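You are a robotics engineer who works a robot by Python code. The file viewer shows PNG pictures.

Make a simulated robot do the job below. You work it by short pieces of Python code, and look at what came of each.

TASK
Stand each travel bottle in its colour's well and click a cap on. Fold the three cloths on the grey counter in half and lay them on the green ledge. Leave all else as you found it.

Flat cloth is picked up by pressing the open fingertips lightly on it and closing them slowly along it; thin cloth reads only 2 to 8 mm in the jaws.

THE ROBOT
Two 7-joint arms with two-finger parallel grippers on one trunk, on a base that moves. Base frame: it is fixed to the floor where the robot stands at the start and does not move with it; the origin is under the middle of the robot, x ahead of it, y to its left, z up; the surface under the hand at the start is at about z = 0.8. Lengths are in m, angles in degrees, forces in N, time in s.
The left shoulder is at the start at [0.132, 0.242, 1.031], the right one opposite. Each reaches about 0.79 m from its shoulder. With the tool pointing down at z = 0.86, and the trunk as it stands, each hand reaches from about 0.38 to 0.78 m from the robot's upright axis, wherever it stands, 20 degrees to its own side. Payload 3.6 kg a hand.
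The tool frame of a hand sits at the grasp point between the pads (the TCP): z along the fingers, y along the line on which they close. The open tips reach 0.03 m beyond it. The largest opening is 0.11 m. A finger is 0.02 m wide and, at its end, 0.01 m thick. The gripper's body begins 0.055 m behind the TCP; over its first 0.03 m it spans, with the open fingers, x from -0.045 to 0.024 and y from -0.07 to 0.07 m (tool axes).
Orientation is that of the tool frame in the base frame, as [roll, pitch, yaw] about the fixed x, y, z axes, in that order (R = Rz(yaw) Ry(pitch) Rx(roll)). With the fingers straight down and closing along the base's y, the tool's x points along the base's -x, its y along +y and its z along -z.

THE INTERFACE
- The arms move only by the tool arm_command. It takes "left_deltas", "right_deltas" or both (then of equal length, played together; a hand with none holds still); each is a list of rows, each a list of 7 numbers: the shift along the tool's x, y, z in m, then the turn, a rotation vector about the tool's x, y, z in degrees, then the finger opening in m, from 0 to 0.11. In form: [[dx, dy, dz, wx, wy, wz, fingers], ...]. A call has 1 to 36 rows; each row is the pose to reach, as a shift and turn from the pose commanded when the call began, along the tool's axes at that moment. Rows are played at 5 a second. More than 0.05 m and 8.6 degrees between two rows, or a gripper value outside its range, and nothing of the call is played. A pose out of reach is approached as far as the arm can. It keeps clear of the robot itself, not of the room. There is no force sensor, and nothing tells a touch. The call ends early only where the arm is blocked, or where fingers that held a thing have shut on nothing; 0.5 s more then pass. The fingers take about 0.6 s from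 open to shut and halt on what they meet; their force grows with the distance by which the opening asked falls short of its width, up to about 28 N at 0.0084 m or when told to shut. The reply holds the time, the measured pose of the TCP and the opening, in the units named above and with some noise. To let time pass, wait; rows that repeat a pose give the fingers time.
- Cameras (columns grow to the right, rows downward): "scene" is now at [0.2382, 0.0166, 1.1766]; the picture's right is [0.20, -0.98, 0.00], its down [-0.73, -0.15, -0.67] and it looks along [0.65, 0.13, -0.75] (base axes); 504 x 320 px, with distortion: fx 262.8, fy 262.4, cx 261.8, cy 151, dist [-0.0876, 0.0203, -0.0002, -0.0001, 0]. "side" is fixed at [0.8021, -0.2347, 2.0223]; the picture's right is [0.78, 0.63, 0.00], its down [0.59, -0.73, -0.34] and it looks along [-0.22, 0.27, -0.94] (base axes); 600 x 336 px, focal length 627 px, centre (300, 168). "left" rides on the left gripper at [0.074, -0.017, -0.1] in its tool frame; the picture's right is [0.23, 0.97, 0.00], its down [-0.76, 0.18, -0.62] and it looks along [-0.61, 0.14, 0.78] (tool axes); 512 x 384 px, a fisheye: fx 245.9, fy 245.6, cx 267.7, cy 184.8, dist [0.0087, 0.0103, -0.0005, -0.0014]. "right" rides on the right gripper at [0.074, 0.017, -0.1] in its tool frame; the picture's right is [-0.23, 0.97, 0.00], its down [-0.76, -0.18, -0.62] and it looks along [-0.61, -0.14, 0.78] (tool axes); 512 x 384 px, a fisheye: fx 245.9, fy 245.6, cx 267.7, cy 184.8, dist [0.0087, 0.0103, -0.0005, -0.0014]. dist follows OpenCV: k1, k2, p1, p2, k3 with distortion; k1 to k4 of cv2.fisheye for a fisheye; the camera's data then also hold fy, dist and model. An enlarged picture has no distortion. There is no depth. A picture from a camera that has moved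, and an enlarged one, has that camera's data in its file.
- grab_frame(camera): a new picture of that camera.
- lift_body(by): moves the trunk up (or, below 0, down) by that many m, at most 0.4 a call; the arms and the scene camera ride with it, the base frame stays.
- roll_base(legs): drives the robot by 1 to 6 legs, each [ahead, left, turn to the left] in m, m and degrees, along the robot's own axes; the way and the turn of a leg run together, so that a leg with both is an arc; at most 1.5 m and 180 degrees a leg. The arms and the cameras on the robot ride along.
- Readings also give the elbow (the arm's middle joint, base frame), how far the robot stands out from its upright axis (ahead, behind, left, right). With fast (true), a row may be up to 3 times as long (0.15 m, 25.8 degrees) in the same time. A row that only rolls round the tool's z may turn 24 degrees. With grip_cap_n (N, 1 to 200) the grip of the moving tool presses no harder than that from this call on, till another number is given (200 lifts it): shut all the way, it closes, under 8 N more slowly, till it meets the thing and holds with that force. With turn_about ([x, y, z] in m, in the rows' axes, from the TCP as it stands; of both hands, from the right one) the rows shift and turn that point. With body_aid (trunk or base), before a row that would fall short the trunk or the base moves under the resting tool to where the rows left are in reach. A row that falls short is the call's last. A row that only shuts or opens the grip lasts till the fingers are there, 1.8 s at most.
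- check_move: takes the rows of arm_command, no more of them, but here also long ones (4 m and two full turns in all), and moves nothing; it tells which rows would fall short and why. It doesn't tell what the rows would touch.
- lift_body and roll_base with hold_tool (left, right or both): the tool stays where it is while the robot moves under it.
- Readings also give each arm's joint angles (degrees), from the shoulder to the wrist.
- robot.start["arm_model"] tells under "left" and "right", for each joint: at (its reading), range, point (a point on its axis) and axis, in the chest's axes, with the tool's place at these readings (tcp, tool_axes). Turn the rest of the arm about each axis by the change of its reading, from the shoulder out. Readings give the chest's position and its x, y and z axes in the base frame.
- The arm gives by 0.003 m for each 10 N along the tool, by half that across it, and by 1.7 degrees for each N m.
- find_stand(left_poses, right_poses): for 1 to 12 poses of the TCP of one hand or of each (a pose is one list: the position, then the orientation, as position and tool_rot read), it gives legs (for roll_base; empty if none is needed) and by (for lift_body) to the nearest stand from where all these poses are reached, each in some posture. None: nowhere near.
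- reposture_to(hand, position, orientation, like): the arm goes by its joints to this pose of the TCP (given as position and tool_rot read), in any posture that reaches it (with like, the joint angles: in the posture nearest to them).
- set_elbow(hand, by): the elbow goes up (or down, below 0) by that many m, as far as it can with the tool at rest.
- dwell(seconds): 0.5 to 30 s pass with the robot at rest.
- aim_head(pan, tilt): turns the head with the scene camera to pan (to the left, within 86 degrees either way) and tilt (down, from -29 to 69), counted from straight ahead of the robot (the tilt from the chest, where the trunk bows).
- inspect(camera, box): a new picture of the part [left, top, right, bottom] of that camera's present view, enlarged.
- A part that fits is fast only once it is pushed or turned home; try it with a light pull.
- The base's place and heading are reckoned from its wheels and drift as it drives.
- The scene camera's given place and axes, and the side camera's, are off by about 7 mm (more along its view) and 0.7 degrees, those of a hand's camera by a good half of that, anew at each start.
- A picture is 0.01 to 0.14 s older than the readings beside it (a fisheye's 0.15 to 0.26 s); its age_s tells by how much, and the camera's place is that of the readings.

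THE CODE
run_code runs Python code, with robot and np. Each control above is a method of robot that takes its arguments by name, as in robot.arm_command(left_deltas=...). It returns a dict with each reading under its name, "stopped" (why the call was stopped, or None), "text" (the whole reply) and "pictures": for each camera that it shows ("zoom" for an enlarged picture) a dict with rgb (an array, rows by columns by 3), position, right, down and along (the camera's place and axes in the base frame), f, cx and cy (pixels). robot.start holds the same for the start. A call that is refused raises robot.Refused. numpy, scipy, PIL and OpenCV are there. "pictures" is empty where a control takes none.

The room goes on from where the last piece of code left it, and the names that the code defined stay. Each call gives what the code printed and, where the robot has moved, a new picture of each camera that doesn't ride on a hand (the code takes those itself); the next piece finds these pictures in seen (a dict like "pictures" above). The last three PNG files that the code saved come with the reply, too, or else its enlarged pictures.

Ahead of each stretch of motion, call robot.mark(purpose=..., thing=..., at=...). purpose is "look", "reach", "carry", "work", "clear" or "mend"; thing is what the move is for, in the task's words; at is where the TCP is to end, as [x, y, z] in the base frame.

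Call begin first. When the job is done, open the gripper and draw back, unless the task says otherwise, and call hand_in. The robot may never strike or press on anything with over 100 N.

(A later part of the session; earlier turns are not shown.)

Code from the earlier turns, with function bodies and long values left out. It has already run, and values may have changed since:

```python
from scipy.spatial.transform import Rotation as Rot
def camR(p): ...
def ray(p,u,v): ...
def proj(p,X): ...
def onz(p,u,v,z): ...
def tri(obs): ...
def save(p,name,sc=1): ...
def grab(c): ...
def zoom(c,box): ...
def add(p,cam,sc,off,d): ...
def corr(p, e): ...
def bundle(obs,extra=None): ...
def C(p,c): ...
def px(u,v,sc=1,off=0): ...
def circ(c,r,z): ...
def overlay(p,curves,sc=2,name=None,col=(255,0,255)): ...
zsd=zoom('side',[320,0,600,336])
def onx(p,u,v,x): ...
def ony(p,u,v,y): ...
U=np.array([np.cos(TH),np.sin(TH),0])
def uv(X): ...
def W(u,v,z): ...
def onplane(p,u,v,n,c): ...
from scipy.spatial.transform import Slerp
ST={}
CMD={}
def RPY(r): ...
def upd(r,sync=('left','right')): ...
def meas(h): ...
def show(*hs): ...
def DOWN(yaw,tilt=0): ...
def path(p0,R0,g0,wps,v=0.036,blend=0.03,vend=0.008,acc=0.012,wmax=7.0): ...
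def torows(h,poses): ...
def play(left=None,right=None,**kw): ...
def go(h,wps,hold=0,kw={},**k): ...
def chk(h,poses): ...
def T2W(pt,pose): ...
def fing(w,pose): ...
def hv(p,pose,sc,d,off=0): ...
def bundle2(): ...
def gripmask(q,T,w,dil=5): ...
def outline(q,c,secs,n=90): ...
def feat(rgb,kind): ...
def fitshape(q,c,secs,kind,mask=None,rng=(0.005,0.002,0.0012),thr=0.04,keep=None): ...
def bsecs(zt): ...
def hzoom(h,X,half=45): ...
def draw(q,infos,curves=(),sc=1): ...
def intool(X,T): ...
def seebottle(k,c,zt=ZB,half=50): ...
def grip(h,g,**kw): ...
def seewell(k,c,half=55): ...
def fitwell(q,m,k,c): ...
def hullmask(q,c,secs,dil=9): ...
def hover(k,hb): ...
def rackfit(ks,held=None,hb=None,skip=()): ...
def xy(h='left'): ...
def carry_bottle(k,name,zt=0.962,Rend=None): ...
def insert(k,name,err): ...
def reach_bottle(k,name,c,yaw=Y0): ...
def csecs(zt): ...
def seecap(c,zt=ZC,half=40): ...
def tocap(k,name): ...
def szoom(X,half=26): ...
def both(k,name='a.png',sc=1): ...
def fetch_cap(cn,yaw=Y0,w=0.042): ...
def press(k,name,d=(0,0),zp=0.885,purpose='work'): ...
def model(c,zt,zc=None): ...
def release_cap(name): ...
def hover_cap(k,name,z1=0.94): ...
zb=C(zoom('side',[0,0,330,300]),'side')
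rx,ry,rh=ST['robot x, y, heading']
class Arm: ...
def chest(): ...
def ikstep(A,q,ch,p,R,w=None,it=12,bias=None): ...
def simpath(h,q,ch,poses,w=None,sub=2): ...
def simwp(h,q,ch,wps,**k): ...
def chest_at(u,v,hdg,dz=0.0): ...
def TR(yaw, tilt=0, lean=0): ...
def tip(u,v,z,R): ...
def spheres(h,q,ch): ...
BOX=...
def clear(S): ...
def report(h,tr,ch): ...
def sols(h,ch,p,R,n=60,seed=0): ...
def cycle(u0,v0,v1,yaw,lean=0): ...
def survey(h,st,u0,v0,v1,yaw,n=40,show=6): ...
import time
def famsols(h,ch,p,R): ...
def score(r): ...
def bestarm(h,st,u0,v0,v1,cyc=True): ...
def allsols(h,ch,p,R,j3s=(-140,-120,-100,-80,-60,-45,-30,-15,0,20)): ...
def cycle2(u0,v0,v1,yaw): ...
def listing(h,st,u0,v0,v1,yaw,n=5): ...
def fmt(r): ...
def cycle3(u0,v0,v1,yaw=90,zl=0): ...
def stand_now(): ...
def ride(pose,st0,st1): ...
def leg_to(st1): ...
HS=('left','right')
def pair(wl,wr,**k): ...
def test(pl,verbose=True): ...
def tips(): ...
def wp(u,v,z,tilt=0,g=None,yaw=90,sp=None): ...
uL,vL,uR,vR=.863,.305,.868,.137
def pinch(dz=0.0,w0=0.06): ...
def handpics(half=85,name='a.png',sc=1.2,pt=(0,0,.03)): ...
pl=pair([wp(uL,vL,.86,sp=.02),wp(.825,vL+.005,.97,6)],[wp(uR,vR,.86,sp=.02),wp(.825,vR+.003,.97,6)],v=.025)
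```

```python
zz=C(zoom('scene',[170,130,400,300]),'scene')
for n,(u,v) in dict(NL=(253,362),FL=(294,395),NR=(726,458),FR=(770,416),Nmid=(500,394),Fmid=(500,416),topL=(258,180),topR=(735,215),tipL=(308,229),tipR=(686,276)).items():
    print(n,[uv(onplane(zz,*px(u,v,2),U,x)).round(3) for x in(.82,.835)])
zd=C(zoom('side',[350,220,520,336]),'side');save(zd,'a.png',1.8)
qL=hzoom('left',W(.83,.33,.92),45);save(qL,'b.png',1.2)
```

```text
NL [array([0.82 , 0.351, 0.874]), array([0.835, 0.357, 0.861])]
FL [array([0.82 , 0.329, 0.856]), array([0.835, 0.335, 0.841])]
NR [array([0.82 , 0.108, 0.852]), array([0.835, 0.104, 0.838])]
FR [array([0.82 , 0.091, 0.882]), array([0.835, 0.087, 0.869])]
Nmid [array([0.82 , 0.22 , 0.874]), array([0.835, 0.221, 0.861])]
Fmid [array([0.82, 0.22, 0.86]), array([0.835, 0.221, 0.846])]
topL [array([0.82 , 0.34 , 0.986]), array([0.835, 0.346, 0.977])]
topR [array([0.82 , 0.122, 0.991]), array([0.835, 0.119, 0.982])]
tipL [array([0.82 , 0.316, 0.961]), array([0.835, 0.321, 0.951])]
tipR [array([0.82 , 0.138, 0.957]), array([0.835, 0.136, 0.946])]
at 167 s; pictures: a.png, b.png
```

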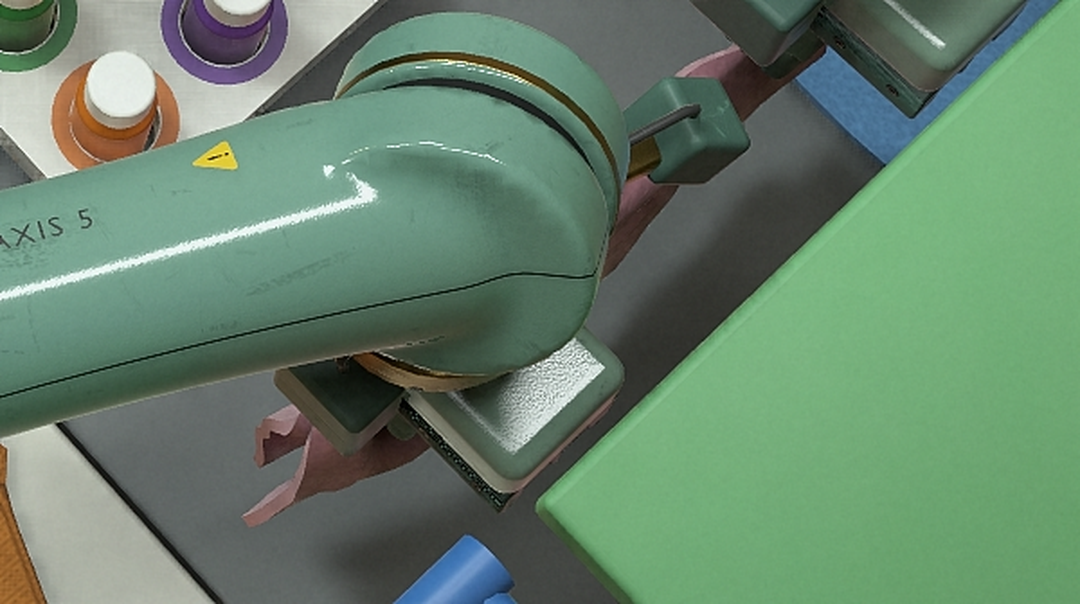

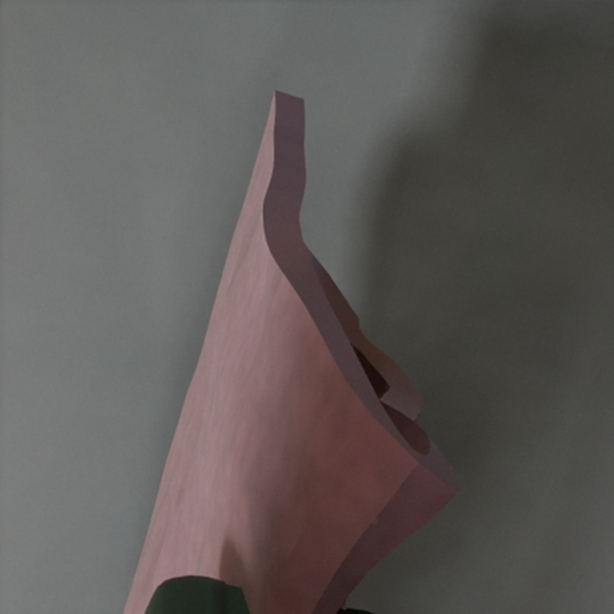

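```python
def test(pl,minc=0.008):
    ch=chest();ok=True
    for h in pl:
        tr=simpath(h,ST[h+'_joint angles'],ch,pl[h],sub=1);r=report(h,tr,ch);print(' sim',h,len(pl[h]),np.round(tr[-1][0]).astype(int).tolist(),fmt(r))
        ok&=all(r.get(k,1)>=minc for k in BOX)
    t=robot.check_move(**{h+'_deltas':torows(h,x[:36]) for h,x in pl.items()})['text'];print(' check:',t);return ok and 'every row' in t
def up(v,zl=0,ue=.995): return [wp(.805,v,1.05,18),wp(.805,v,1.2,45),wp(.825,v,1.345+zl,72),wp(ue,v,1.345+zl,89)]
vL,vR=.323,.152
pl=pair(up(vL),up(vR),v=.032,blend=.05)
robot.mark(purpose='carry',thing='pink cloth',at=tip(.897,vL,1.218,TR(90,62)).tolist())
if test(pl):
    play(**pl);tips();handpics(150,pt=(0,0,.04))
    save(zoom('scene',[150,0,420,130]),'b.png',2)
```

```text
sim left 19 [129, 1, -50, 44, 45, -64, -40] {'err': 0.0, 'rot': 0.0, 'jm': [39, 24, 78, 42, 27, 24, 132], 'ledge': 0.019}
 sim right 19 [149, 8, -101, 53, -148, 68, -44] {'err': 0.0, 'rot': 0.0, 'jm': [3, 31, 45, 51, 16, 54, 111], 'ledge': 0.019, 'brkR': 0.038, 'towel': 0.054}
 check: every row is in reach
left tip [0.9942 0.3219 1.346 ] cmd [0.995 0.323 1.345] rot [91.0, -0.2, 80.4] w 0.0042 elb [0.5842 0.4325 1.161 ]
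right tip [0.9939 0.1525 1.3461] cmd [0.995 0.152 1.345] rot [91.1, 0.1, 80.7] w 0.0065 elb [ 0.6084 -0.0533  1.229 ]
at 171 s; pictures: scene, side, a.png, b.png
```

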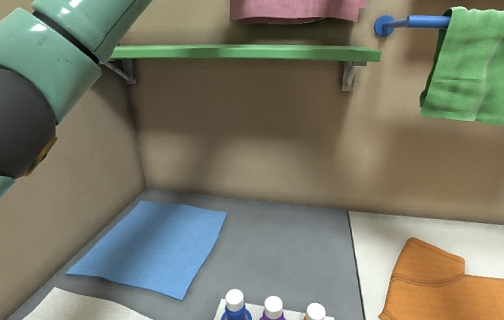

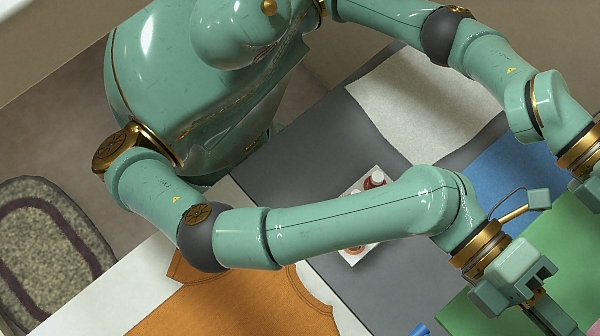

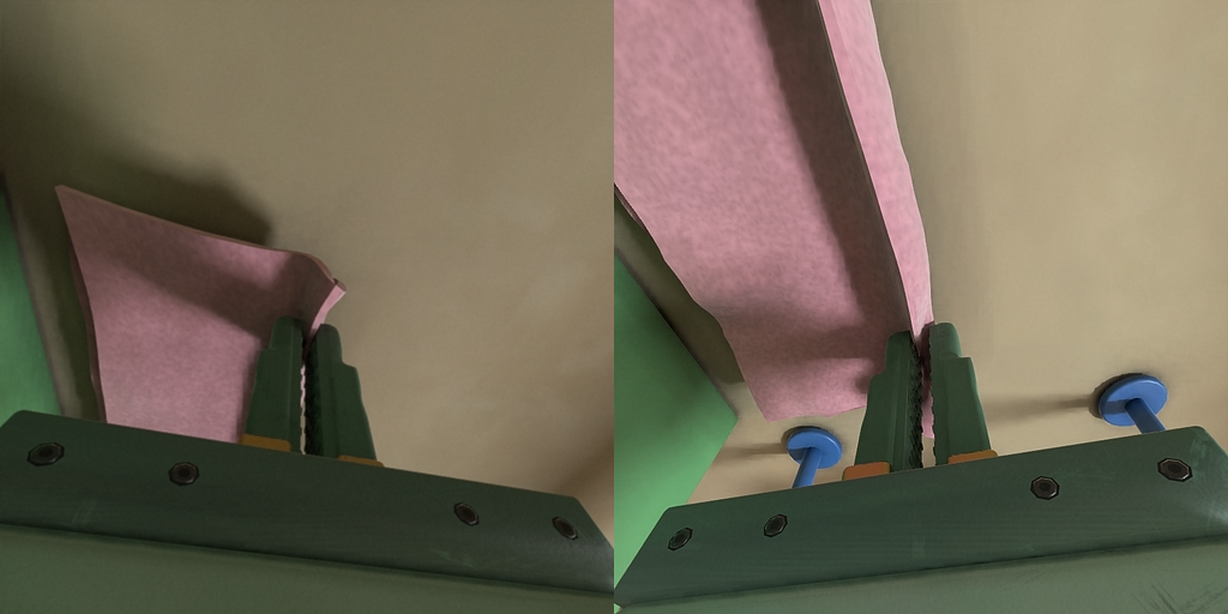

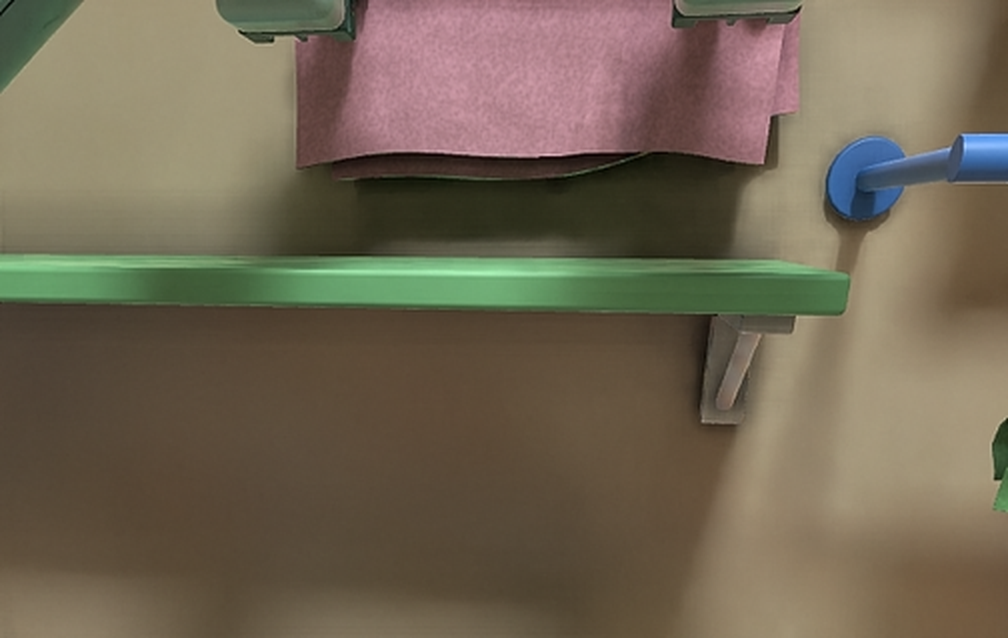

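```python
zz=C(zoom('scene',[150,0,420,130]),'scene');hl=hzoom('left',T2W([0,0,.04],meas('left')),150);hr=hzoom('right',T2W([0,0,.04],meas('right')),150)
def tr_(*o): X,e=tri(o);return uv(X),e
print('NL',tr_((zz,*px(297,167,2)),(hl,*px(56,186,1.2))))
print('NR',tr_((zz,*px(766,164,2)),(hr,*px(766,420,1.2,614))))
print('ledge BR',tr_((zz,*px(778,261,2)),(hr,*px(737,418,1.2,614))))
print('mount',tr_((zz,*px(866,179,2)),(hr,*px(814,447,1.2,614))))
for n,(u,v) in dict(FL=(334,180),FR=(798,113),Nm=(520,157),Fm=(520,179)).items(): print(n,uv(onplane(zz,*px(u,v,2),U,1.015)))
```

```text
NL (array([1.0002, 0.3589, 1.2461]), [0.0036, 0.0036])
NR (array([1.0131, 0.115 , 1.2426]), [0.0009, 0.0009])
ledge BR (array([1.0458, 0.0966, 1.1955]), [0.0006, 0.0006])
mount (array([1.0464, 0.0568, 1.237 ]), [0.0001, 0.0001])
FL [1.015  0.3451 1.2379]
FR [1.015  0.1018 1.2661]
Nm [1.015  0.2413 1.2481]
Fm [1.015  0.2409 1.2375]
at 171 s; pictures: 495_zoom.png, 497_zoom.png, 499_zoom.png
```

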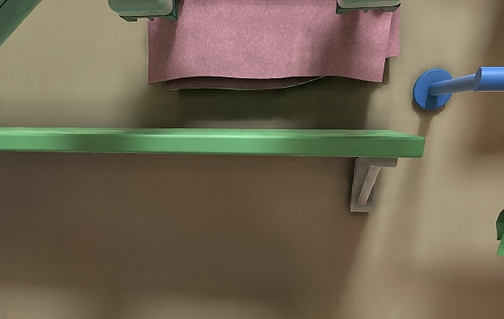

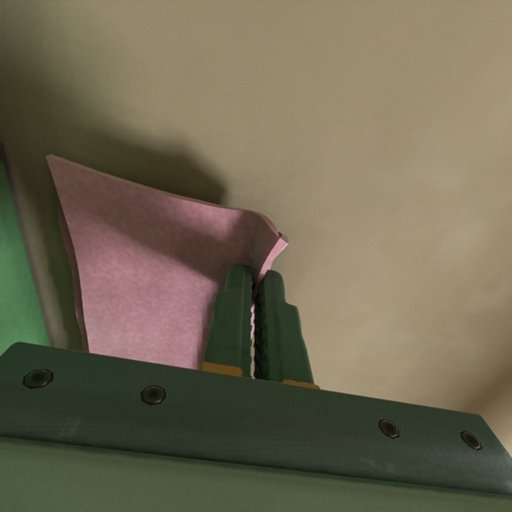

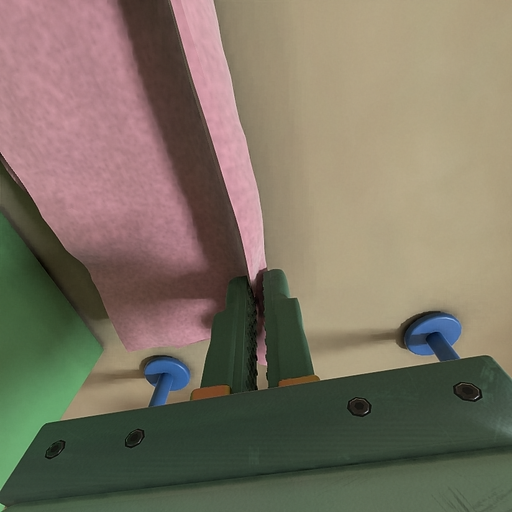

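```python
BOX['wallB']=([1.036,-2,0],[2,2,3])
def lay(v,zl=0,ue=.997,uf=.902): return [wp(ue,v,1.308+zl,86,sp=.016),wp(ue-.044,v,1.262+zl,74,sp=.016),wp(uf,v,1.221+zl,62,sp=.016)]
vL,vR=.333,.161
pl=pair(lay(vL),lay(vR),blend=.015)
if test(pl):
    play(**pl);tips();handpics(150,pt=(0,0,.06))
    save(zoom('side',[420,170,600,336]),'b.png',1.6)
```

```text
sim left 11 [119, 11, -45, 76, 77, -116, -15] {'err': 0.0, 'rot': 0.0, 'jm': [43, 25, 96, 45, 87, 48, 134], 'ledge': 0.024}
 sim right 11 [152, 15, -99, 77, -136, 95, -49] {'err': 0.0, 'rot': 0.0, 'jm': [18, 32, 48, 52, 13, 69, 123], 'ledge': 0.024, 'brkR': 0.058, 'towel': 0.047}
 check: every row is in reach
left tip [0.9022 0.3324 1.2221] cmd [0.902 0.333 1.221] rot [117.7, 0.0, 80.0] w 0.0042 elb [0.5914 0.4905 1.1111]
right tip [0.9021 0.1611 1.2208] cmd [0.902 0.161 1.221] rot [117.8, 0.1, 80.7] w 0.0065 elb [ 0.5951 -0.0942  1.2428]
at 174 s; pictures: scene, side, a.png, b.png
```

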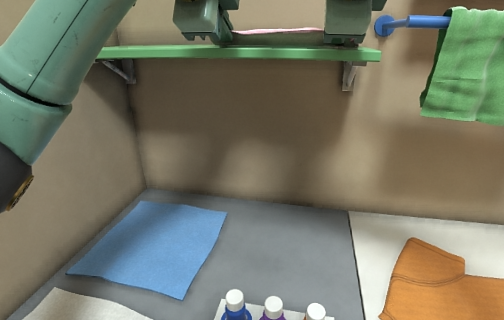

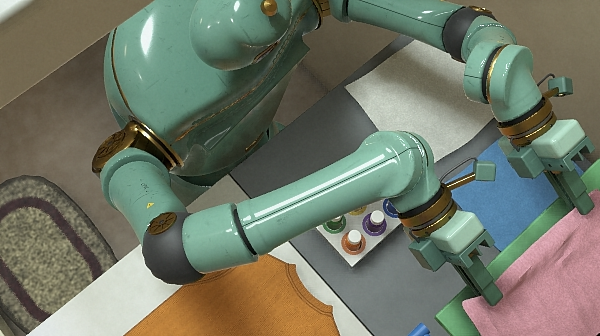

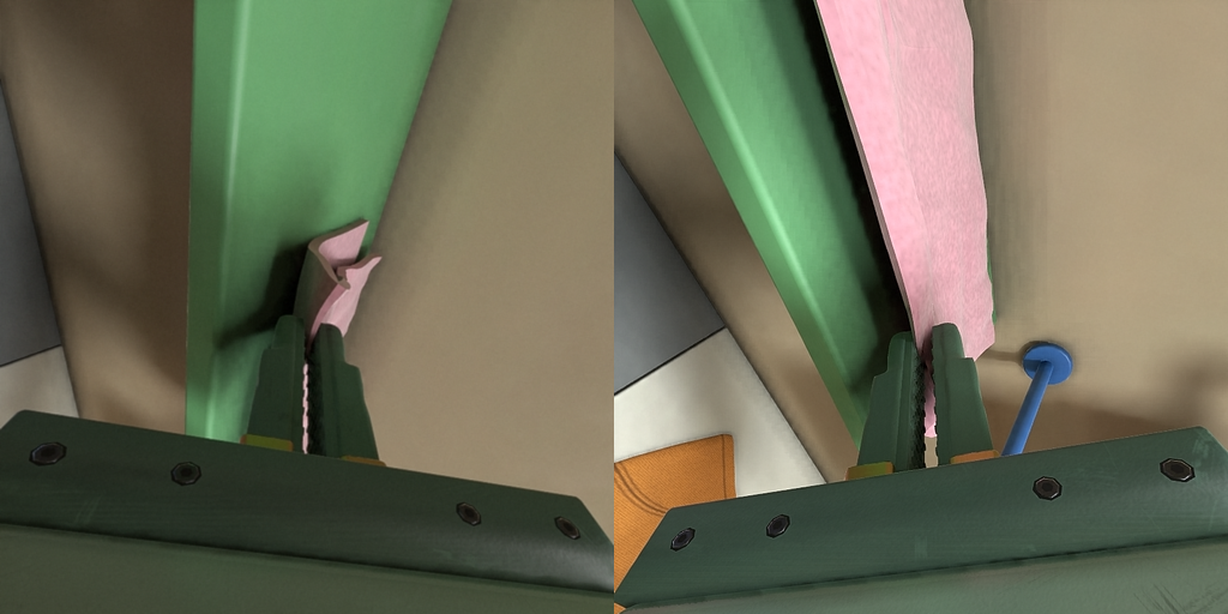

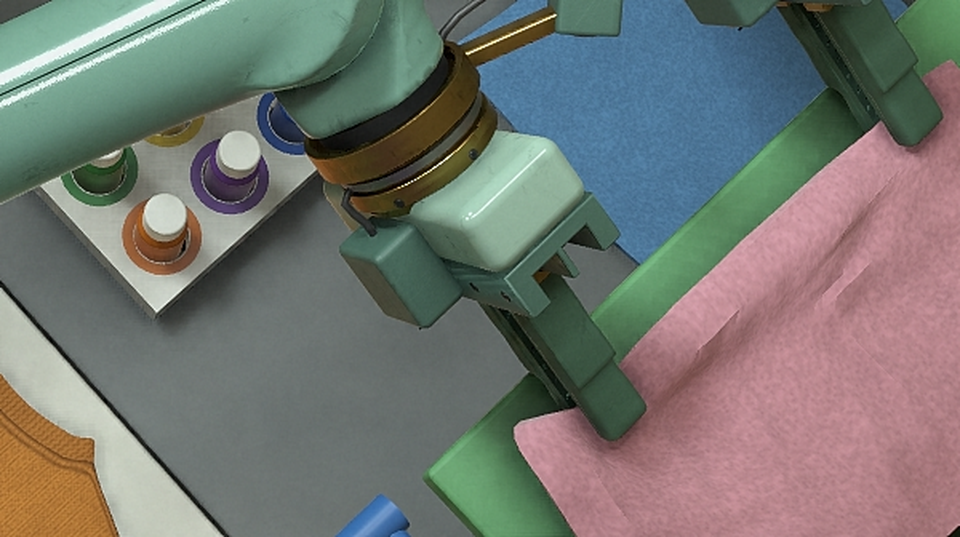

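```python
robot.mark(purpose='clear',thing='pink cloth',at=tip(.83,vL,1.245,TR(90,58)).tolist())
play(**{h:[(CMD[h][0],CMD[h][1],0.02)] for h in HS})
def back(v,zl=0): return [wp(.865,v,1.226+zl,62,sp=.014),wp(.825,v,1.245+zl,55,sp=.025)]
pl=pair(back(vL),back(vR),blend=.015)
if test(pl):
    play(**pl);tips()
    hl=hzoom('left',W(.95,.3,1.2),110);hr=hzoom('right',W(.95,.17,1.2),130);save(np.hstack([hl['rgb'],hr['rgb']]),'a.png',1.3)
    zd=C(zoom('side',[420,170,600,336]),'side');save(zd,'b.png',1.6)
    save(zoom('scene',[190,10,400,90]),'c.png',2)
```

```text
sim left 6 [127, 15, -47, 82, 104, -137, 4] {'err': 0.0, 'rot': 0.0, 'jm': [43, 35, 100, 60, 60, 27, 160]}
 sim right 6 [161, 16, -97, 80, -127, 106, -54] {'err': 0.0, 'rot': 0.0, 'jm': [9, 39, 48, 60, 29, 58, 118]}
 check: every row is in reach
left tip [0.8248 0.3334 1.2445] cmd [0.825 0.333 1.245] rot [124.8, 0.0, 80.6] w 0.0201 elb [0.5713 0.5086 1.152 ]
right tip [0.8245 0.161  1.2448] cmd [0.825 0.161 1.245] rot [125.0, 0.1, 80.4] w 0.0205 elb [ 0.5593 -0.0992  1.2751]
at 180 s; pictures: scene, side, a.png, b.png, c.png
```

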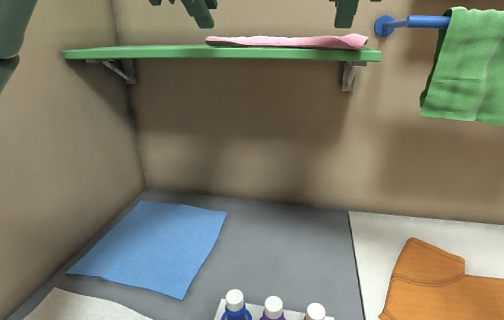

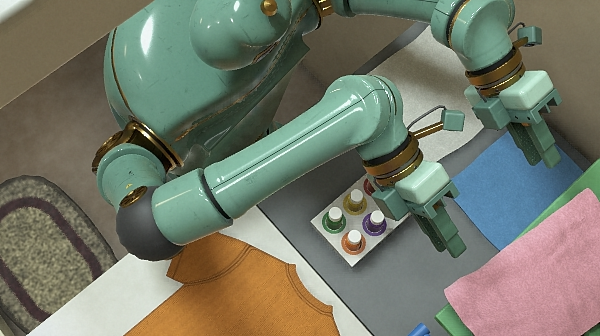

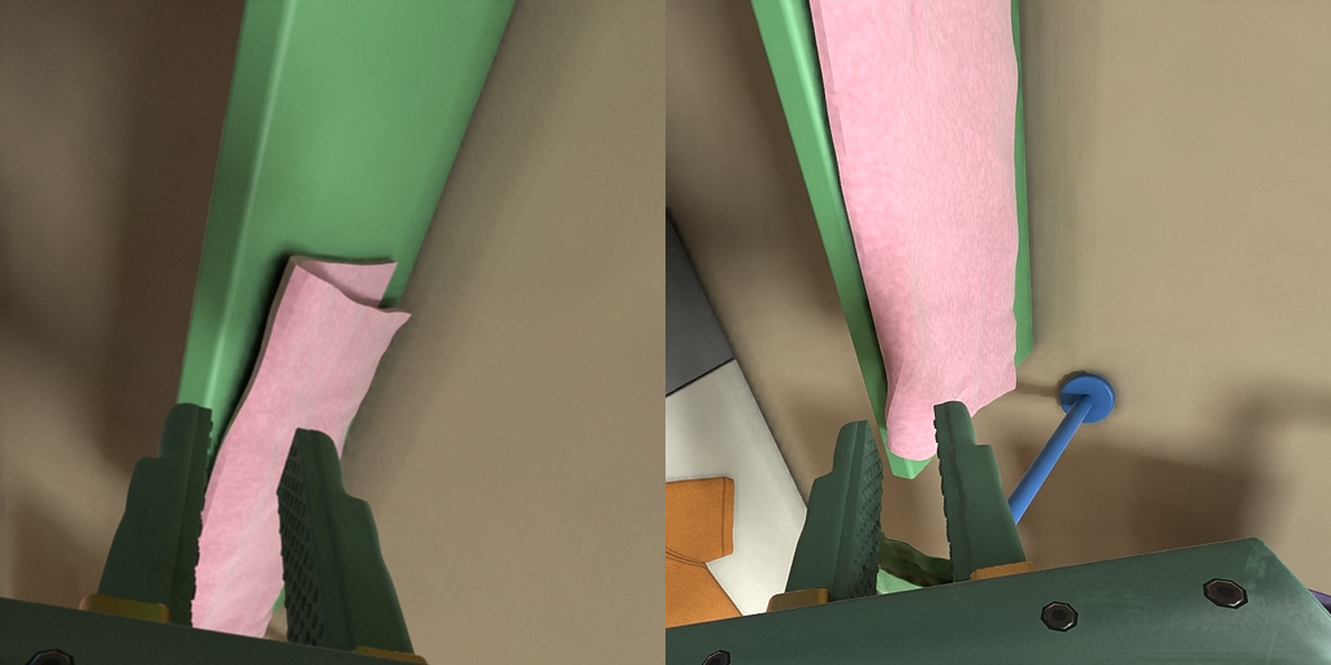

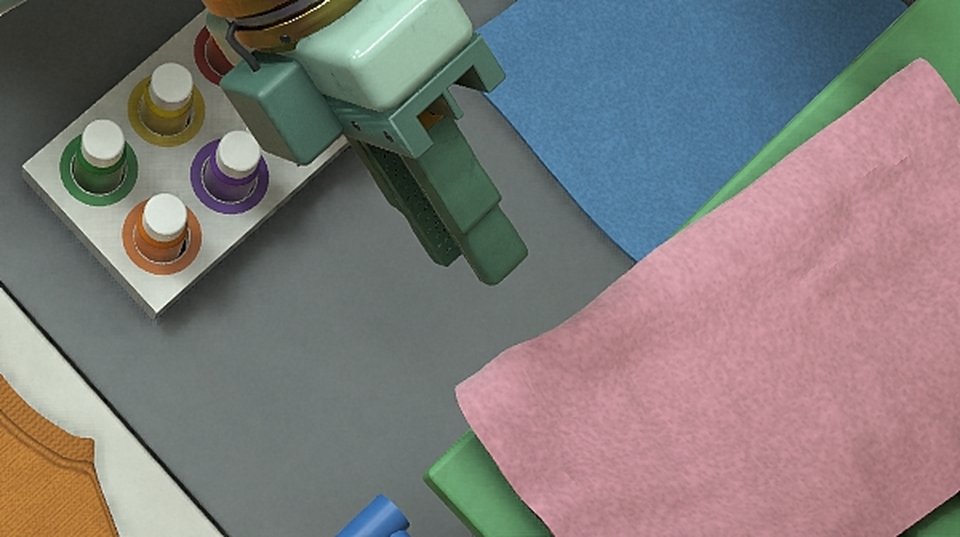

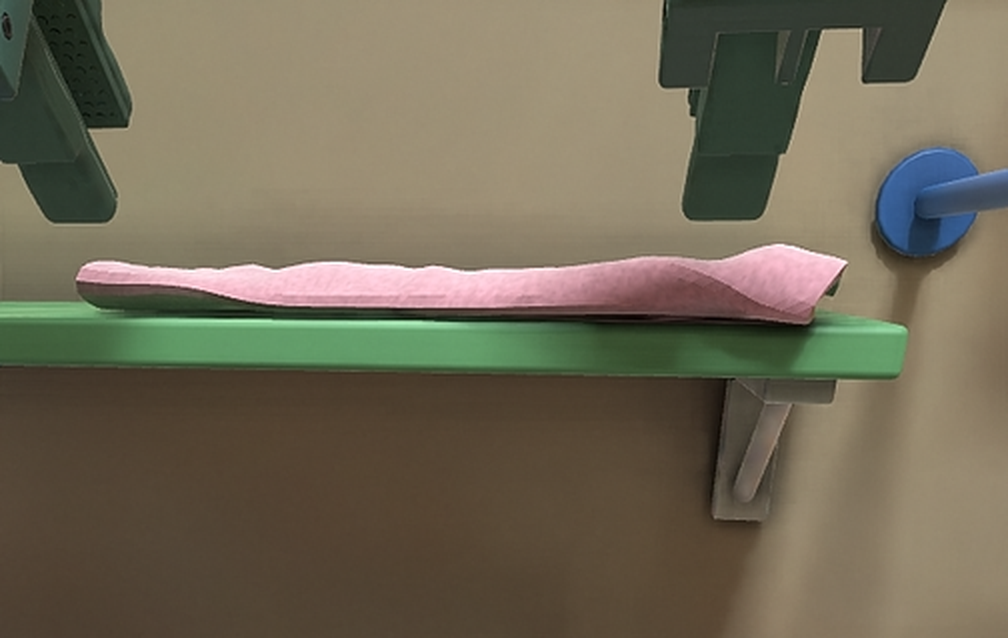

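```python
for n,(u,v,z) in dict(botL=(396,263,1.204),topL=(411,314,1.21),foldL=(292,260,1.213),wall=(450,190,1.197),front=(262,140,1.197)).items(): print(n,uv(onz(hl,*px(u,v,1.3),z)))
for n,(u,v,z) in dict(topR=(1016,389,1.21),kink=(1016,318,1.205),BR=(1033,346,1.197),FR=(908,470,1.197)).items(): print(n,uv(onz(hr,*px(u,v,1.3,666),z)))
for n,(u,v,z) in dict(foldR=(456,390,1.212),foldL=(920,59,1.213),far1=(897,536,1.208),far2=(959,490,1.208),ledge=(427,476,1.197)).items(): print(n,uv(onz(zd,*px(u,v,1.6),z)))
h2=hzoom('right',W(.97,.12,1.2),42);h1=hzoom('left',W(.97,.35,1.2),45);save(np.hstack([h1['rgb'],h2['rgb']]),'a.png',1.3)
zz=C(zoom('scene',[50,180,250,310]),'scene');save(zz,'b.png',2)
```

```text
botL [0.9974 0.3589 1.204 ]
topL [1.0318 0.3331 1.21  ]
foldL [0.8797 0.3677 1.213 ]
wall [1.0578 0.3903 1.197 ]
front [0.8738 0.3952 1.197 ]
topR [0.985  0.0954 1.21  ]
kink [1.0036 0.1364 1.205 ]
BR [1.0466 0.0988 1.197 ]
FR [0.8738 0.1035 1.197 ]
foldR [0.8499 0.1205 1.212 ]
foldL [0.8824 0.3614 1.213 ]
far1 [1.0006 0.2073 1.208 ]
far2 [1.0053 0.2385 1.208 ]
ledge [0.866  0.0918 1.197 ]
at 180 s; pictures: a.png, b.png
```

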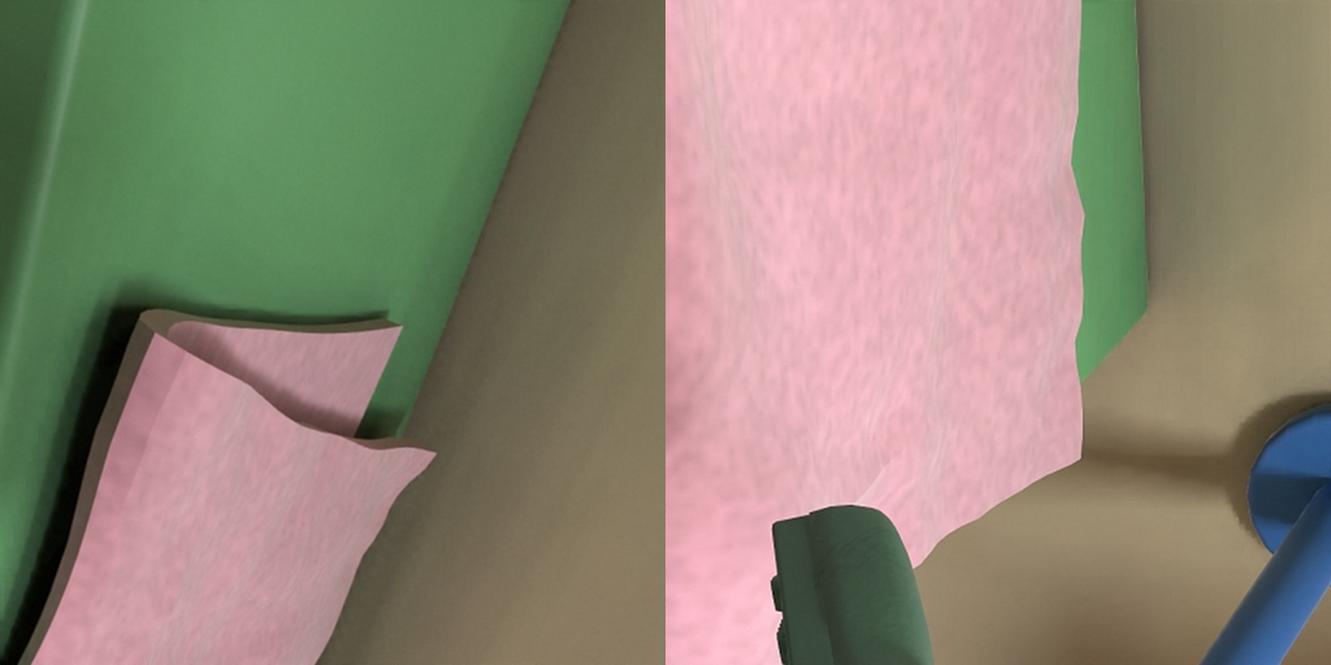

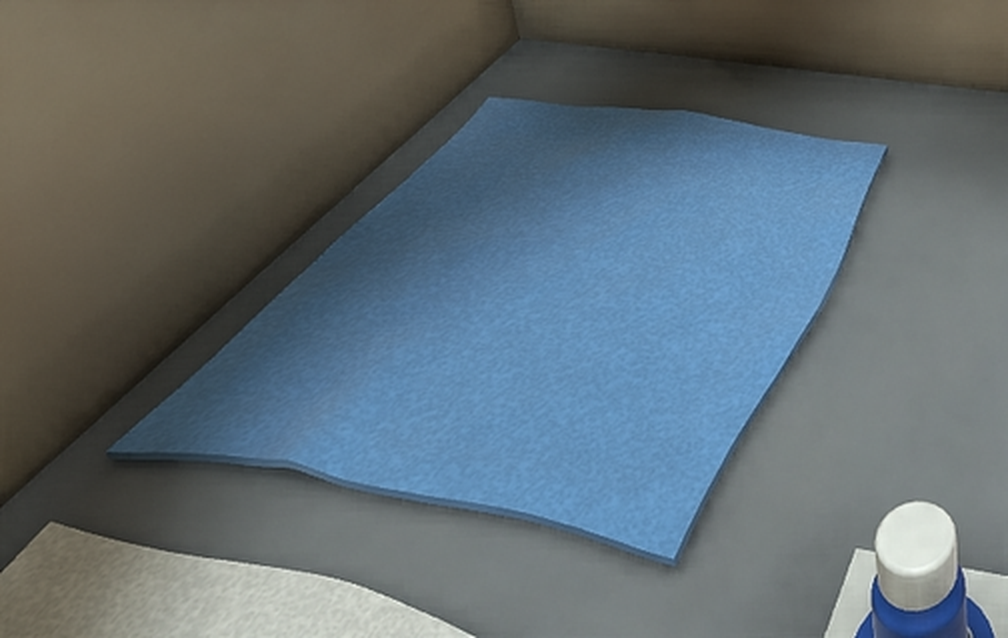

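```python
def wp(u,v,z,tilt=0,g=None,yaw=90,sp=None,lean=0):
    R=TR(yaw,tilt,lean);return (tip(u,v,z,R),R,g)+((sp,) if sp else ())
def cyc(u0,v0,v1,lean,vm=None,zl=.012):
    vm=v1 if vm is None else vm;k=dict(lean=lean)
    return [wp(u0,v0,.84,**k),wp(min(u0,.81),v0+(vm-v0)*.4,.95,6,**k),wp(.80,vm,1.06,18,**k),wp(.805,vm,1.2,45,**k),wp(.83,v1,1.33+zl,72,**k),wp(.997,v1,1.33+zl,89,**k),wp(.997,v1,1.305+zl,86,**k),wp(.953,v1,1.262+zl,74,**k),wp(.905,v1,1.221+zl,62,**k),wp(.85,v1,1.235+zl,60,**k)]
qnow={h:np.array(ST[h+'_joint angles']) for h in HS}
def evalst(st,lean,u0,vs0,vs1,vm=(None,None),q=None,verbose=False):
    ch=chest_at(*st);o={}
    for i,h in enumerate(HS):
        tr=simwp(h,(q or qnow)[h],ch,[wp(min(u0,.79),vs0[i],.93,lean=lean),wp(u0,vs0[i],.805,lean=lean)],sub=1)
        r0=report(h,tr[-1:],ch);r=report(h,simwp(h,tr[-1][0],ch,cyc(u0,vs0[i],vs1[i],lean,vm[i]),sub=1),ch);o[h]=(r0,r,tr[-1][0])
    return o
def brief(o): return {h:(float(o[h][0]['err']),float(o[h][0].get('wallL',.06)),'|',float(o[h][1]['err']),float(o[h][1].get('wallL',.06)),int(min(o[h][1]['jm']))) for h in o}
t0=time.time()
for lean in(15,22):
    for st in[(.21,.15,10),(.21,.15,16),(.21,.18,12),(.21,.18,17),(.21,.21,10),(.21,.21,15),(.21,.12,20)]:
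        print(lean,st,brief(evalst(st,lean,.841,(.575,.41),(.45,.285))))
print(time.time()-t0)
```

```text
15 (0.21, 0.15, 10) {'left': (0.0, 0.011, '|', 0.0, 0.005, 7), 'right': (0.0147, 0.06, '|', 0.0118, 0.06, 0)}
15 (0.21, 0.15, 16) {'left': (0.0, 0.011, '|', 0.0, 0.011, 6), 'right': (0.0, 0.06, '|', 0.0, 0.06, 9)}
15 (0.21, 0.18, 12) {'left': (0.0, 0.011, '|', 0.0, -0.007, 8), 'right': (0.0, 0.06, '|', 0.0, 0.06, 10)}
15 (0.21, 0.18, 17) {'left': (0.0, 0.011, '|', 0.0038, 0.011, 7), 'right': (0.0, 0.06, '|', 0.0, 0.06, 8)}
15 (0.21, 0.21, 10) {'left': (0.0, -0.009, '|', 0.0, -0.03, 10), 'right': (0.0, 0.06, '|', 0.0, 0.06, 11)}
15 (0.21, 0.21, 15) {'left': (0.0, 0.011, '|', 0.0, -0.011, 8), 'right': (0.0, 0.06, '|', 0.0, 0.06, 9)}
15 (0.21, 0.12, 20) {'left': (0.0006, 0.011, '|', 0.0602, 0.011, 0), 'right': (0.0, 0.06, '|', 0.0, 0.06, 8)}
22 (0.21, 0.15, 10) {'left': (0.0, 0.03, '|', 0.0, 0.012, 5), 'right': (0.002, 0.06, '|', 0.0005, 0.06, 0)}
22 (0.21, 0.15, 16) {'left': (0.0, 0.03, '|', 0.0061, 0.03, 4), 'right': (0.0, 0.06, '|', 0.0, 0.06, 12)}
22 (0.21, 0.18, 12) {'left': (0.0, 0.027, '|', 0.0, 0.001, 6), 'right': (0.0, 0.06, '|', 0.0, 0.06, 14)}
22 (0.21, 0.18, 17) {'left': (0.0, 0.03, '|', 0.0551, 0.022, 0), 'right': (0.0, 0.06, '|', 0.0, 0.06, 12)}
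22 (0.21, 0.21, 10) {'left': (0.0, -0.001, '|', 0.0, -0.021, 7), 'right': (0.0, 0.06, '|', 0.0, 0.06, 15)}
22 (0.21, 0.21, 15) {'left': (0.0, 0.022, '|', 0.0564, -0.001, 0), 'right': (0.0, 0.06, '|', 0.0, 0.06, 13)}
22 (0.21, 0.12, 20) {'left': (0.0, 0.03, '|', 0.0517, 0.03, 0), 'right': (0.0, 0.06, '|', 0.0, 0.06, 11)}
1.8260447978973389
at 180 s; pictures: none, as the robot has not moved
```

```python
def torobot(p,st):
    q=dict(p);R=Rot.from_euler('z',-st[2],degrees=True)
    q['position']=R.apply(np.array(p['position'])-[st[0],st[1],0])
    for k in('right','down','along'): q[k]=R.apply(np.array(p[k]))
    return q
zt=C(zoom('side',[150,60,330,220]),'side');save(zt,'a.png',1.5)
a=torobot(C(zsd,'side'),(0.0011,0.0026,-0.2));b=torobot(zb,(rx,ry,rh))
print('badge',tri([(a,*px(368,298,2.5)),(b,*px(353,353,2.2))]))
zz=C(zoom('scene',[50,180,250,310]),'scene')
for n,(u,v) in dict(NL=(107,452),FL=(488,97),FR=(888,146),NR=(676,560),Nm=(400,495),Fm=(690,111),Rm=(800,340),corner=(520,39)).items(): print(n,uv(onz(zz,*px(u,v,2),.805)))
print(stand_now())
```

```text
badge (array([0.1581, 0.0004, 0.7425]), [0.0002, 0.0002])
NL [0.7142 0.63   0.805 ]
FL [0.9668 0.6285 0.805 ]
FR [0.9644 0.3782 0.805 ]
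NR [0.7128 0.3812 0.805 ]
Nm [0.7183 0.4997 0.805 ]
Fm [0.9754 0.5028 0.805 ]
Rm [0.8211 0.3749 0.805 ]
corner [1.0294 0.6475 0.805 ]
[0.1989 0.1519 8.    ]
at 180 s; pictures: a.png
```

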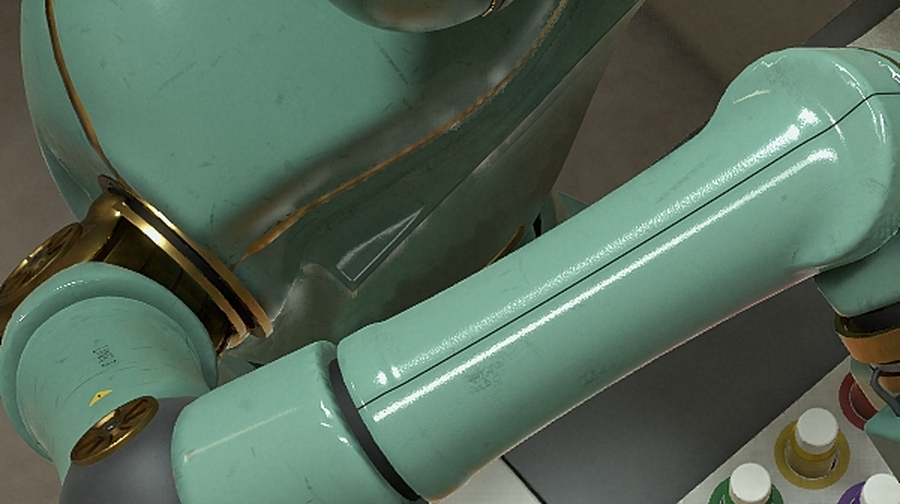

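```python
def cyc(u0,v0,v1,lean,vm=None,zl=.012,ue=1.003):
    vm=v1 if vm is None else vm;k=dict(lean=lean)
    return [wp(u0,v0,.84,**k),wp(min(u0,.81),v0+(vm-v0)*.55,.95,6,**k),wp(.805,vm,1.06,16,**k),wp(.81,vm,1.2,42,**k),wp(.84,vm,1.325+zl,72,**k),wp(ue,v1,1.325+zl,92,**k),wp(ue,v1,1.30+zl,88,**k),wp(ue-.044,v1,1.26+zl,74,**k),wp(.912,v1,1.221+zl,62,**k),wp(.85,v1,1.235+zl,60,**k)]
for lean in(18,22):
    for st in[(.195,.15,14),(.195,.165,12),(.195,.165,14),(.195,.18,12),(.195,.18,10),(.195,.15,16)]:
        print(lean,st,brief(evalst(st,lean,.841,(.575,.412),(.445,.282),vm=(.41,.247))))
```

```text
18 (0.195, 0.15, 14) {'left': (0.0, 0.019, '|', 0.0598, 0.019, 0), 'right': (0.0047, 0.06, '|', 0.001, 0.06, 2)}
18 (0.195, 0.165, 12) {'left': (0.0, 0.019, '|', 0.0, 0.019, 5), 'right': (0.0046, 0.06, '|', 0.001, 0.06, 1)}
18 (0.195, 0.165, 14) {'left': (0.0, 0.019, '|', 0.0587, 0.019, 0), 'right': (0.0, 0.06, '|', 0.0, 0.06, 10)}
18 (0.195, 0.18, 12) {'left': (0.0, 0.019, '|', 0.0, 0.019, 6), 'right': (0.0, 0.06, '|', 0.0, 0.06, 9)}
18 (0.195, 0.18, 10) {'left': (0.0, 0.019, '|', 0.0, 0.019, 6), 'right': (0.0036, 0.06, '|', 0.0013, 0.06, 0)}
18 (0.195, 0.15, 16) {'left': (0.0, 0.019, '|', 0.0545, 0.019, 0), 'right': (0.0, 0.06, '|', 0.0, 0.06, 11)}
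22 (0.195, 0.15, 14) {'left': (0.0, 0.03, '|', 0.0096, 0.03, 3), 'right': (0.0, 0.06, '|', 0.0, 0.06, 9)}
22 (0.195, 0.165, 12) {'left': (0.0, 0.03, '|', 0.0613, 0.03, 0), 'right': (0.0, 0.06, '|', 0.0, 0.06, 8)}
22 (0.195, 0.165, 14) {'left': (0.0, 0.03, '|', 0.056, 0.03, 0), 'right': (0.0, 0.06, '|', 0.0, 0.06, 16)}
22 (0.195, 0.18, 12) {'left': (0.0, 0.03, '|', 0.0597, 0.03, 0), 'right': (0.0, 0.06, '|', 0.0, 0.06, 15)}
22 (0.195, 0.18, 10) {'left': (0.0, 0.03, '|', 0.0, 0.025, 5), 'right': (0.0, 0.06, '|', 0.0, 0.06, 7)}
22 (0.195, 0.15, 16) {'left': (0.0, 0.03, '|', 0.017, 0.03, 3), 'right': (0.0, 0.06, '|', 0.0, 0.06, 15)}
at 180 s; pictures: none, as the robot has not moved
```

```python
S2_=np.array([.195,.18,11.]);LN=20
robot.mark(purpose='reach',thing='blue cloth',at=tip(.84,.572,.808,TR(90,0,LN)).tolist())
r=robot.roll_base(legs=[leg_to(S2_)]);upd(r);print(stand_now());tips()
def down(v1,v0,u0): return [wp(.80,v1,1.08,20,g=.045,lean=LN*.7),wp(.81,v1+(v0-v1)*.55,.95,5,lean=LN),wp(u0,v0,.85,lean=LN)]
vL,vR=.573,.41
pl=pair(down(.42,vL,.84),down(.25,vR,.839),blend=.05)
if test(pl,.012):
    play(**pl);tips()
    hl=hzoom('left',W(.84,.56,.805),170);hr=hzoom('right',W(.84,.44,.805),170);save(np.hstack([hl['rgb'],hr['rgb']]),'a.png',1.4)
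```

```text
[ 0.1983  0.1801 10.8   ]
left tip [0.8099 0.3938 1.245 ] cmd [0.8099 0.3938 1.245 ] rot [124.8, 0.0, 83.6] w 0.0201 elb [0.5482 0.5553 1.1521]
right tip [0.8192 0.2209 1.245 ] cmd [0.8192 0.2209 1.245 ] rot [125.0, 0.1, 83.3] w 0.0205 elb [ 0.5685 -0.0519  1.275 ]
 sim left 16 [97, 17, -58, 54, 102, -146, -19] {'err': 0.0, 'rot': 0.0, 'jm': [41, 38, 71, 52, 25, 10, 153], 'wallL': 0.015, 'ledge': 0.024}
 sim right 16 [111, -13, -89, 31, -104, 91, -64] {'err': 0.0, 'rot': 0.0, 'jm': [10, 10, 50, 29, 38, 57, 108], 'ledge': 0.024}
 check: every row is in reach
left tip [0.8401 0.5736 0.8493] cmd [0.84  0.573 0.85 ] rot [179.9, -19.8, 80.3] w 0.0452 elb [0.5633 0.5792 1.025 ]
right tip [0.8391 0.4111 0.8497] cmd [0.839 0.41  0.85 ] rot [-180.0, -20.1, 80.4] w 0.0456 elb [0.6464 0.1185 1.0461]
at 186 s; pictures: scene, side, a.png
```

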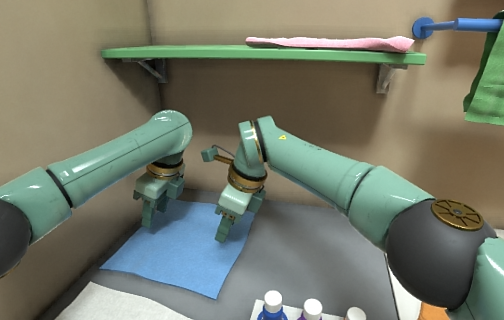

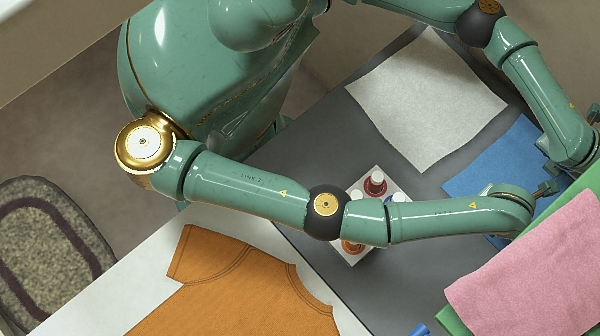

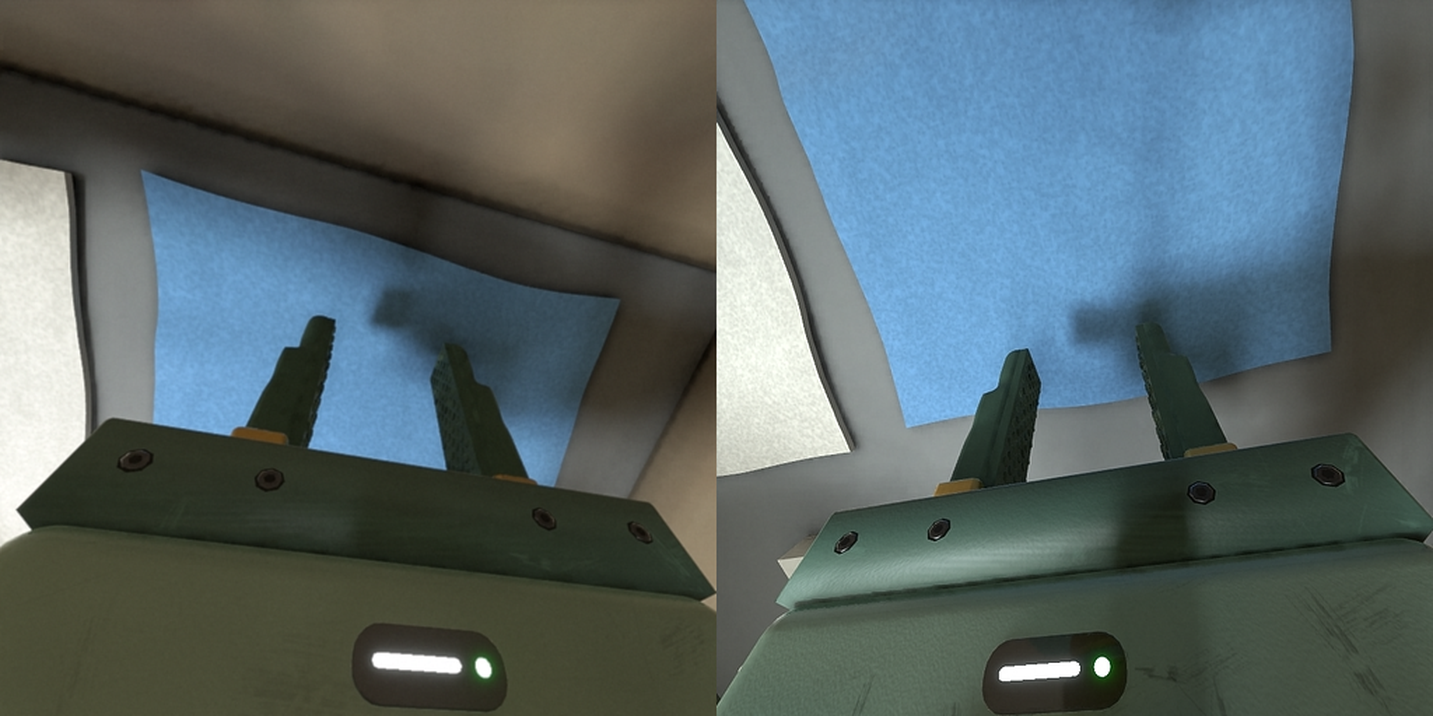

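```python
a=uv(onz(hl,*px(142,170,1.4),.806));b=uv(onz(hl,*px(620,299,1.4),.806));c=uv(onz(hr,*px(905,428,1.4,717),.806));d=uv(onz(hr,*px(1331,350,1.4,717),.806))
print(a,b,c,d,'wall',uv(onz(hl,*px(400,180,1.4),.801)))
uL=(a[0]+b[0])/2;uR=(c[0]+d[0])/2;print(uL,uR)
vR=(c[1]+d[1])/2+0.036;vL=vR+0.163;print(vL,vR)
pl=pair([wp(uL,vL,.8075,lean=LN,sp=.012)],[wp(uR,vR,.8075,lean=LN,sp=.012)])
if test(pl,.012):
    play(**pl);tips();handpics()
```

```text
[0.716  0.6253 0.806 ] [0.9686 0.6215 0.806 ] [0.7091 0.3828 0.806 ] [0.9679 0.3818 0.806 ] wall [0.834  0.6505 0.801 ]
0.8422716346413568 0.8384991339367714
0.5812908857858325 0.41829088578583257
 sim left 4 [101, 20, -78, 52, 103, -124, -29] {'err': 0.0, 'rot': 0.0, 'jm': [66, 43, 69, 50, 55, 34, 143], 'wallL': 0.017}
 sim right 4 [106, -16, -90, 24, -104, 87, -66] {'err': 0.0, 'rot': 0.0, 'jm': [61, 7, 57, 22, 60, 74, 106]}
 check: every row is in reach
left tip [0.8424 0.5814 0.8085] cmd [0.8423 0.5813 0.8075] rot [179.8, -19.8, 80.3] w 0.0452 elb [0.5611 0.5796 1.0022]
right tip [0.8383 0.419  0.809 ] cmd [0.8385 0.4183 0.8075] rot [-179.9, -20.2, 80.4] w 0.0441 elb [0.636  0.1361 1.0229]
at 187 s; pictures: scene, side, a.png
```

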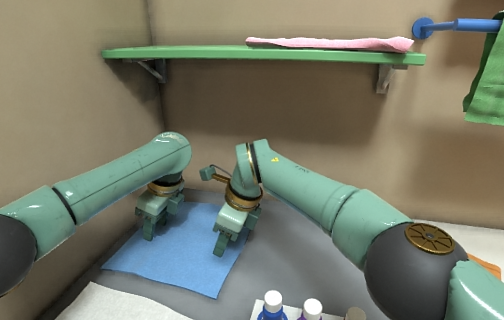

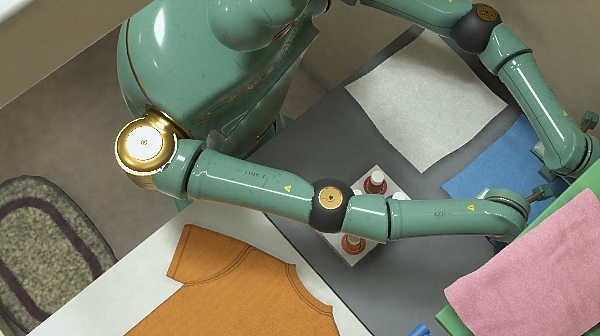

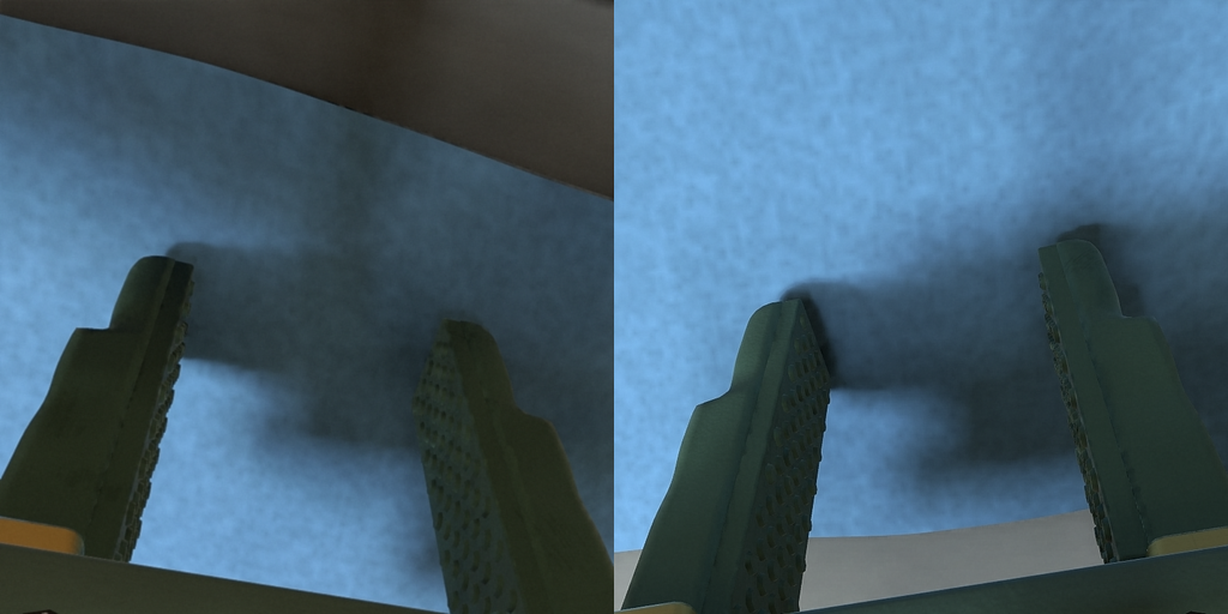

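```python
robot.mark(purpose='work',thing='blue cloth',at=(CMD['left'][0]-[0,0,.003]).tolist())
play(**{h:[(CMD[h][0]-[0,0,.0032],CMD[h][1],.045)] for h in HS});tips()
def pinch(w0=0.045):
    gs=list(np.arange(w0-0.008,0.0115,-0.008))+[0.0]
    return play(**{h:[(CMD[h][0],CMD[h][1],g) for g in gs] for h in HS},grip_cap_n=200)
dz=[meas(h)[0][2]-CMD[h][0][2] for h in HS];print(dz)
if min(dz)>0.0022:
    pinch();tips();handpics();save(zoom('scene',[90,170,280,310]),'b.png',2)
```

```text
left tip [0.8425 0.5812 0.8078] cmd [0.8423 0.5813 0.8043] rot [179.6, -19.9, 80.4] w 0.0452 elb [0.5615 0.5789 1.0017]
right tip [0.8383 0.4191 0.8086] cmd [0.8385 0.4183 0.8043] rot [-180.0, -20.4, 80.4] w 0.0441 elb [0.6361 0.137  1.023 ]
[np.float64(0.003509221376422733), np.float64(0.004209221376422767)]
left tip [0.8427 0.5809 0.8081] cmd [0.8423 0.5813 0.8043] rot [179.9, -19.9, 80.3] w 0.0072 elb [0.5625 0.5777 1.002 ]
right tip [0.8373 0.4197 0.8085] cmd [0.8385 0.4183 0.8043] rot [179.9, -20.2, 80.4] w 0.0042 elb [0.6363 0.1363 1.0232]
at 194 s; pictures: scene, side, a.png, b.png
```

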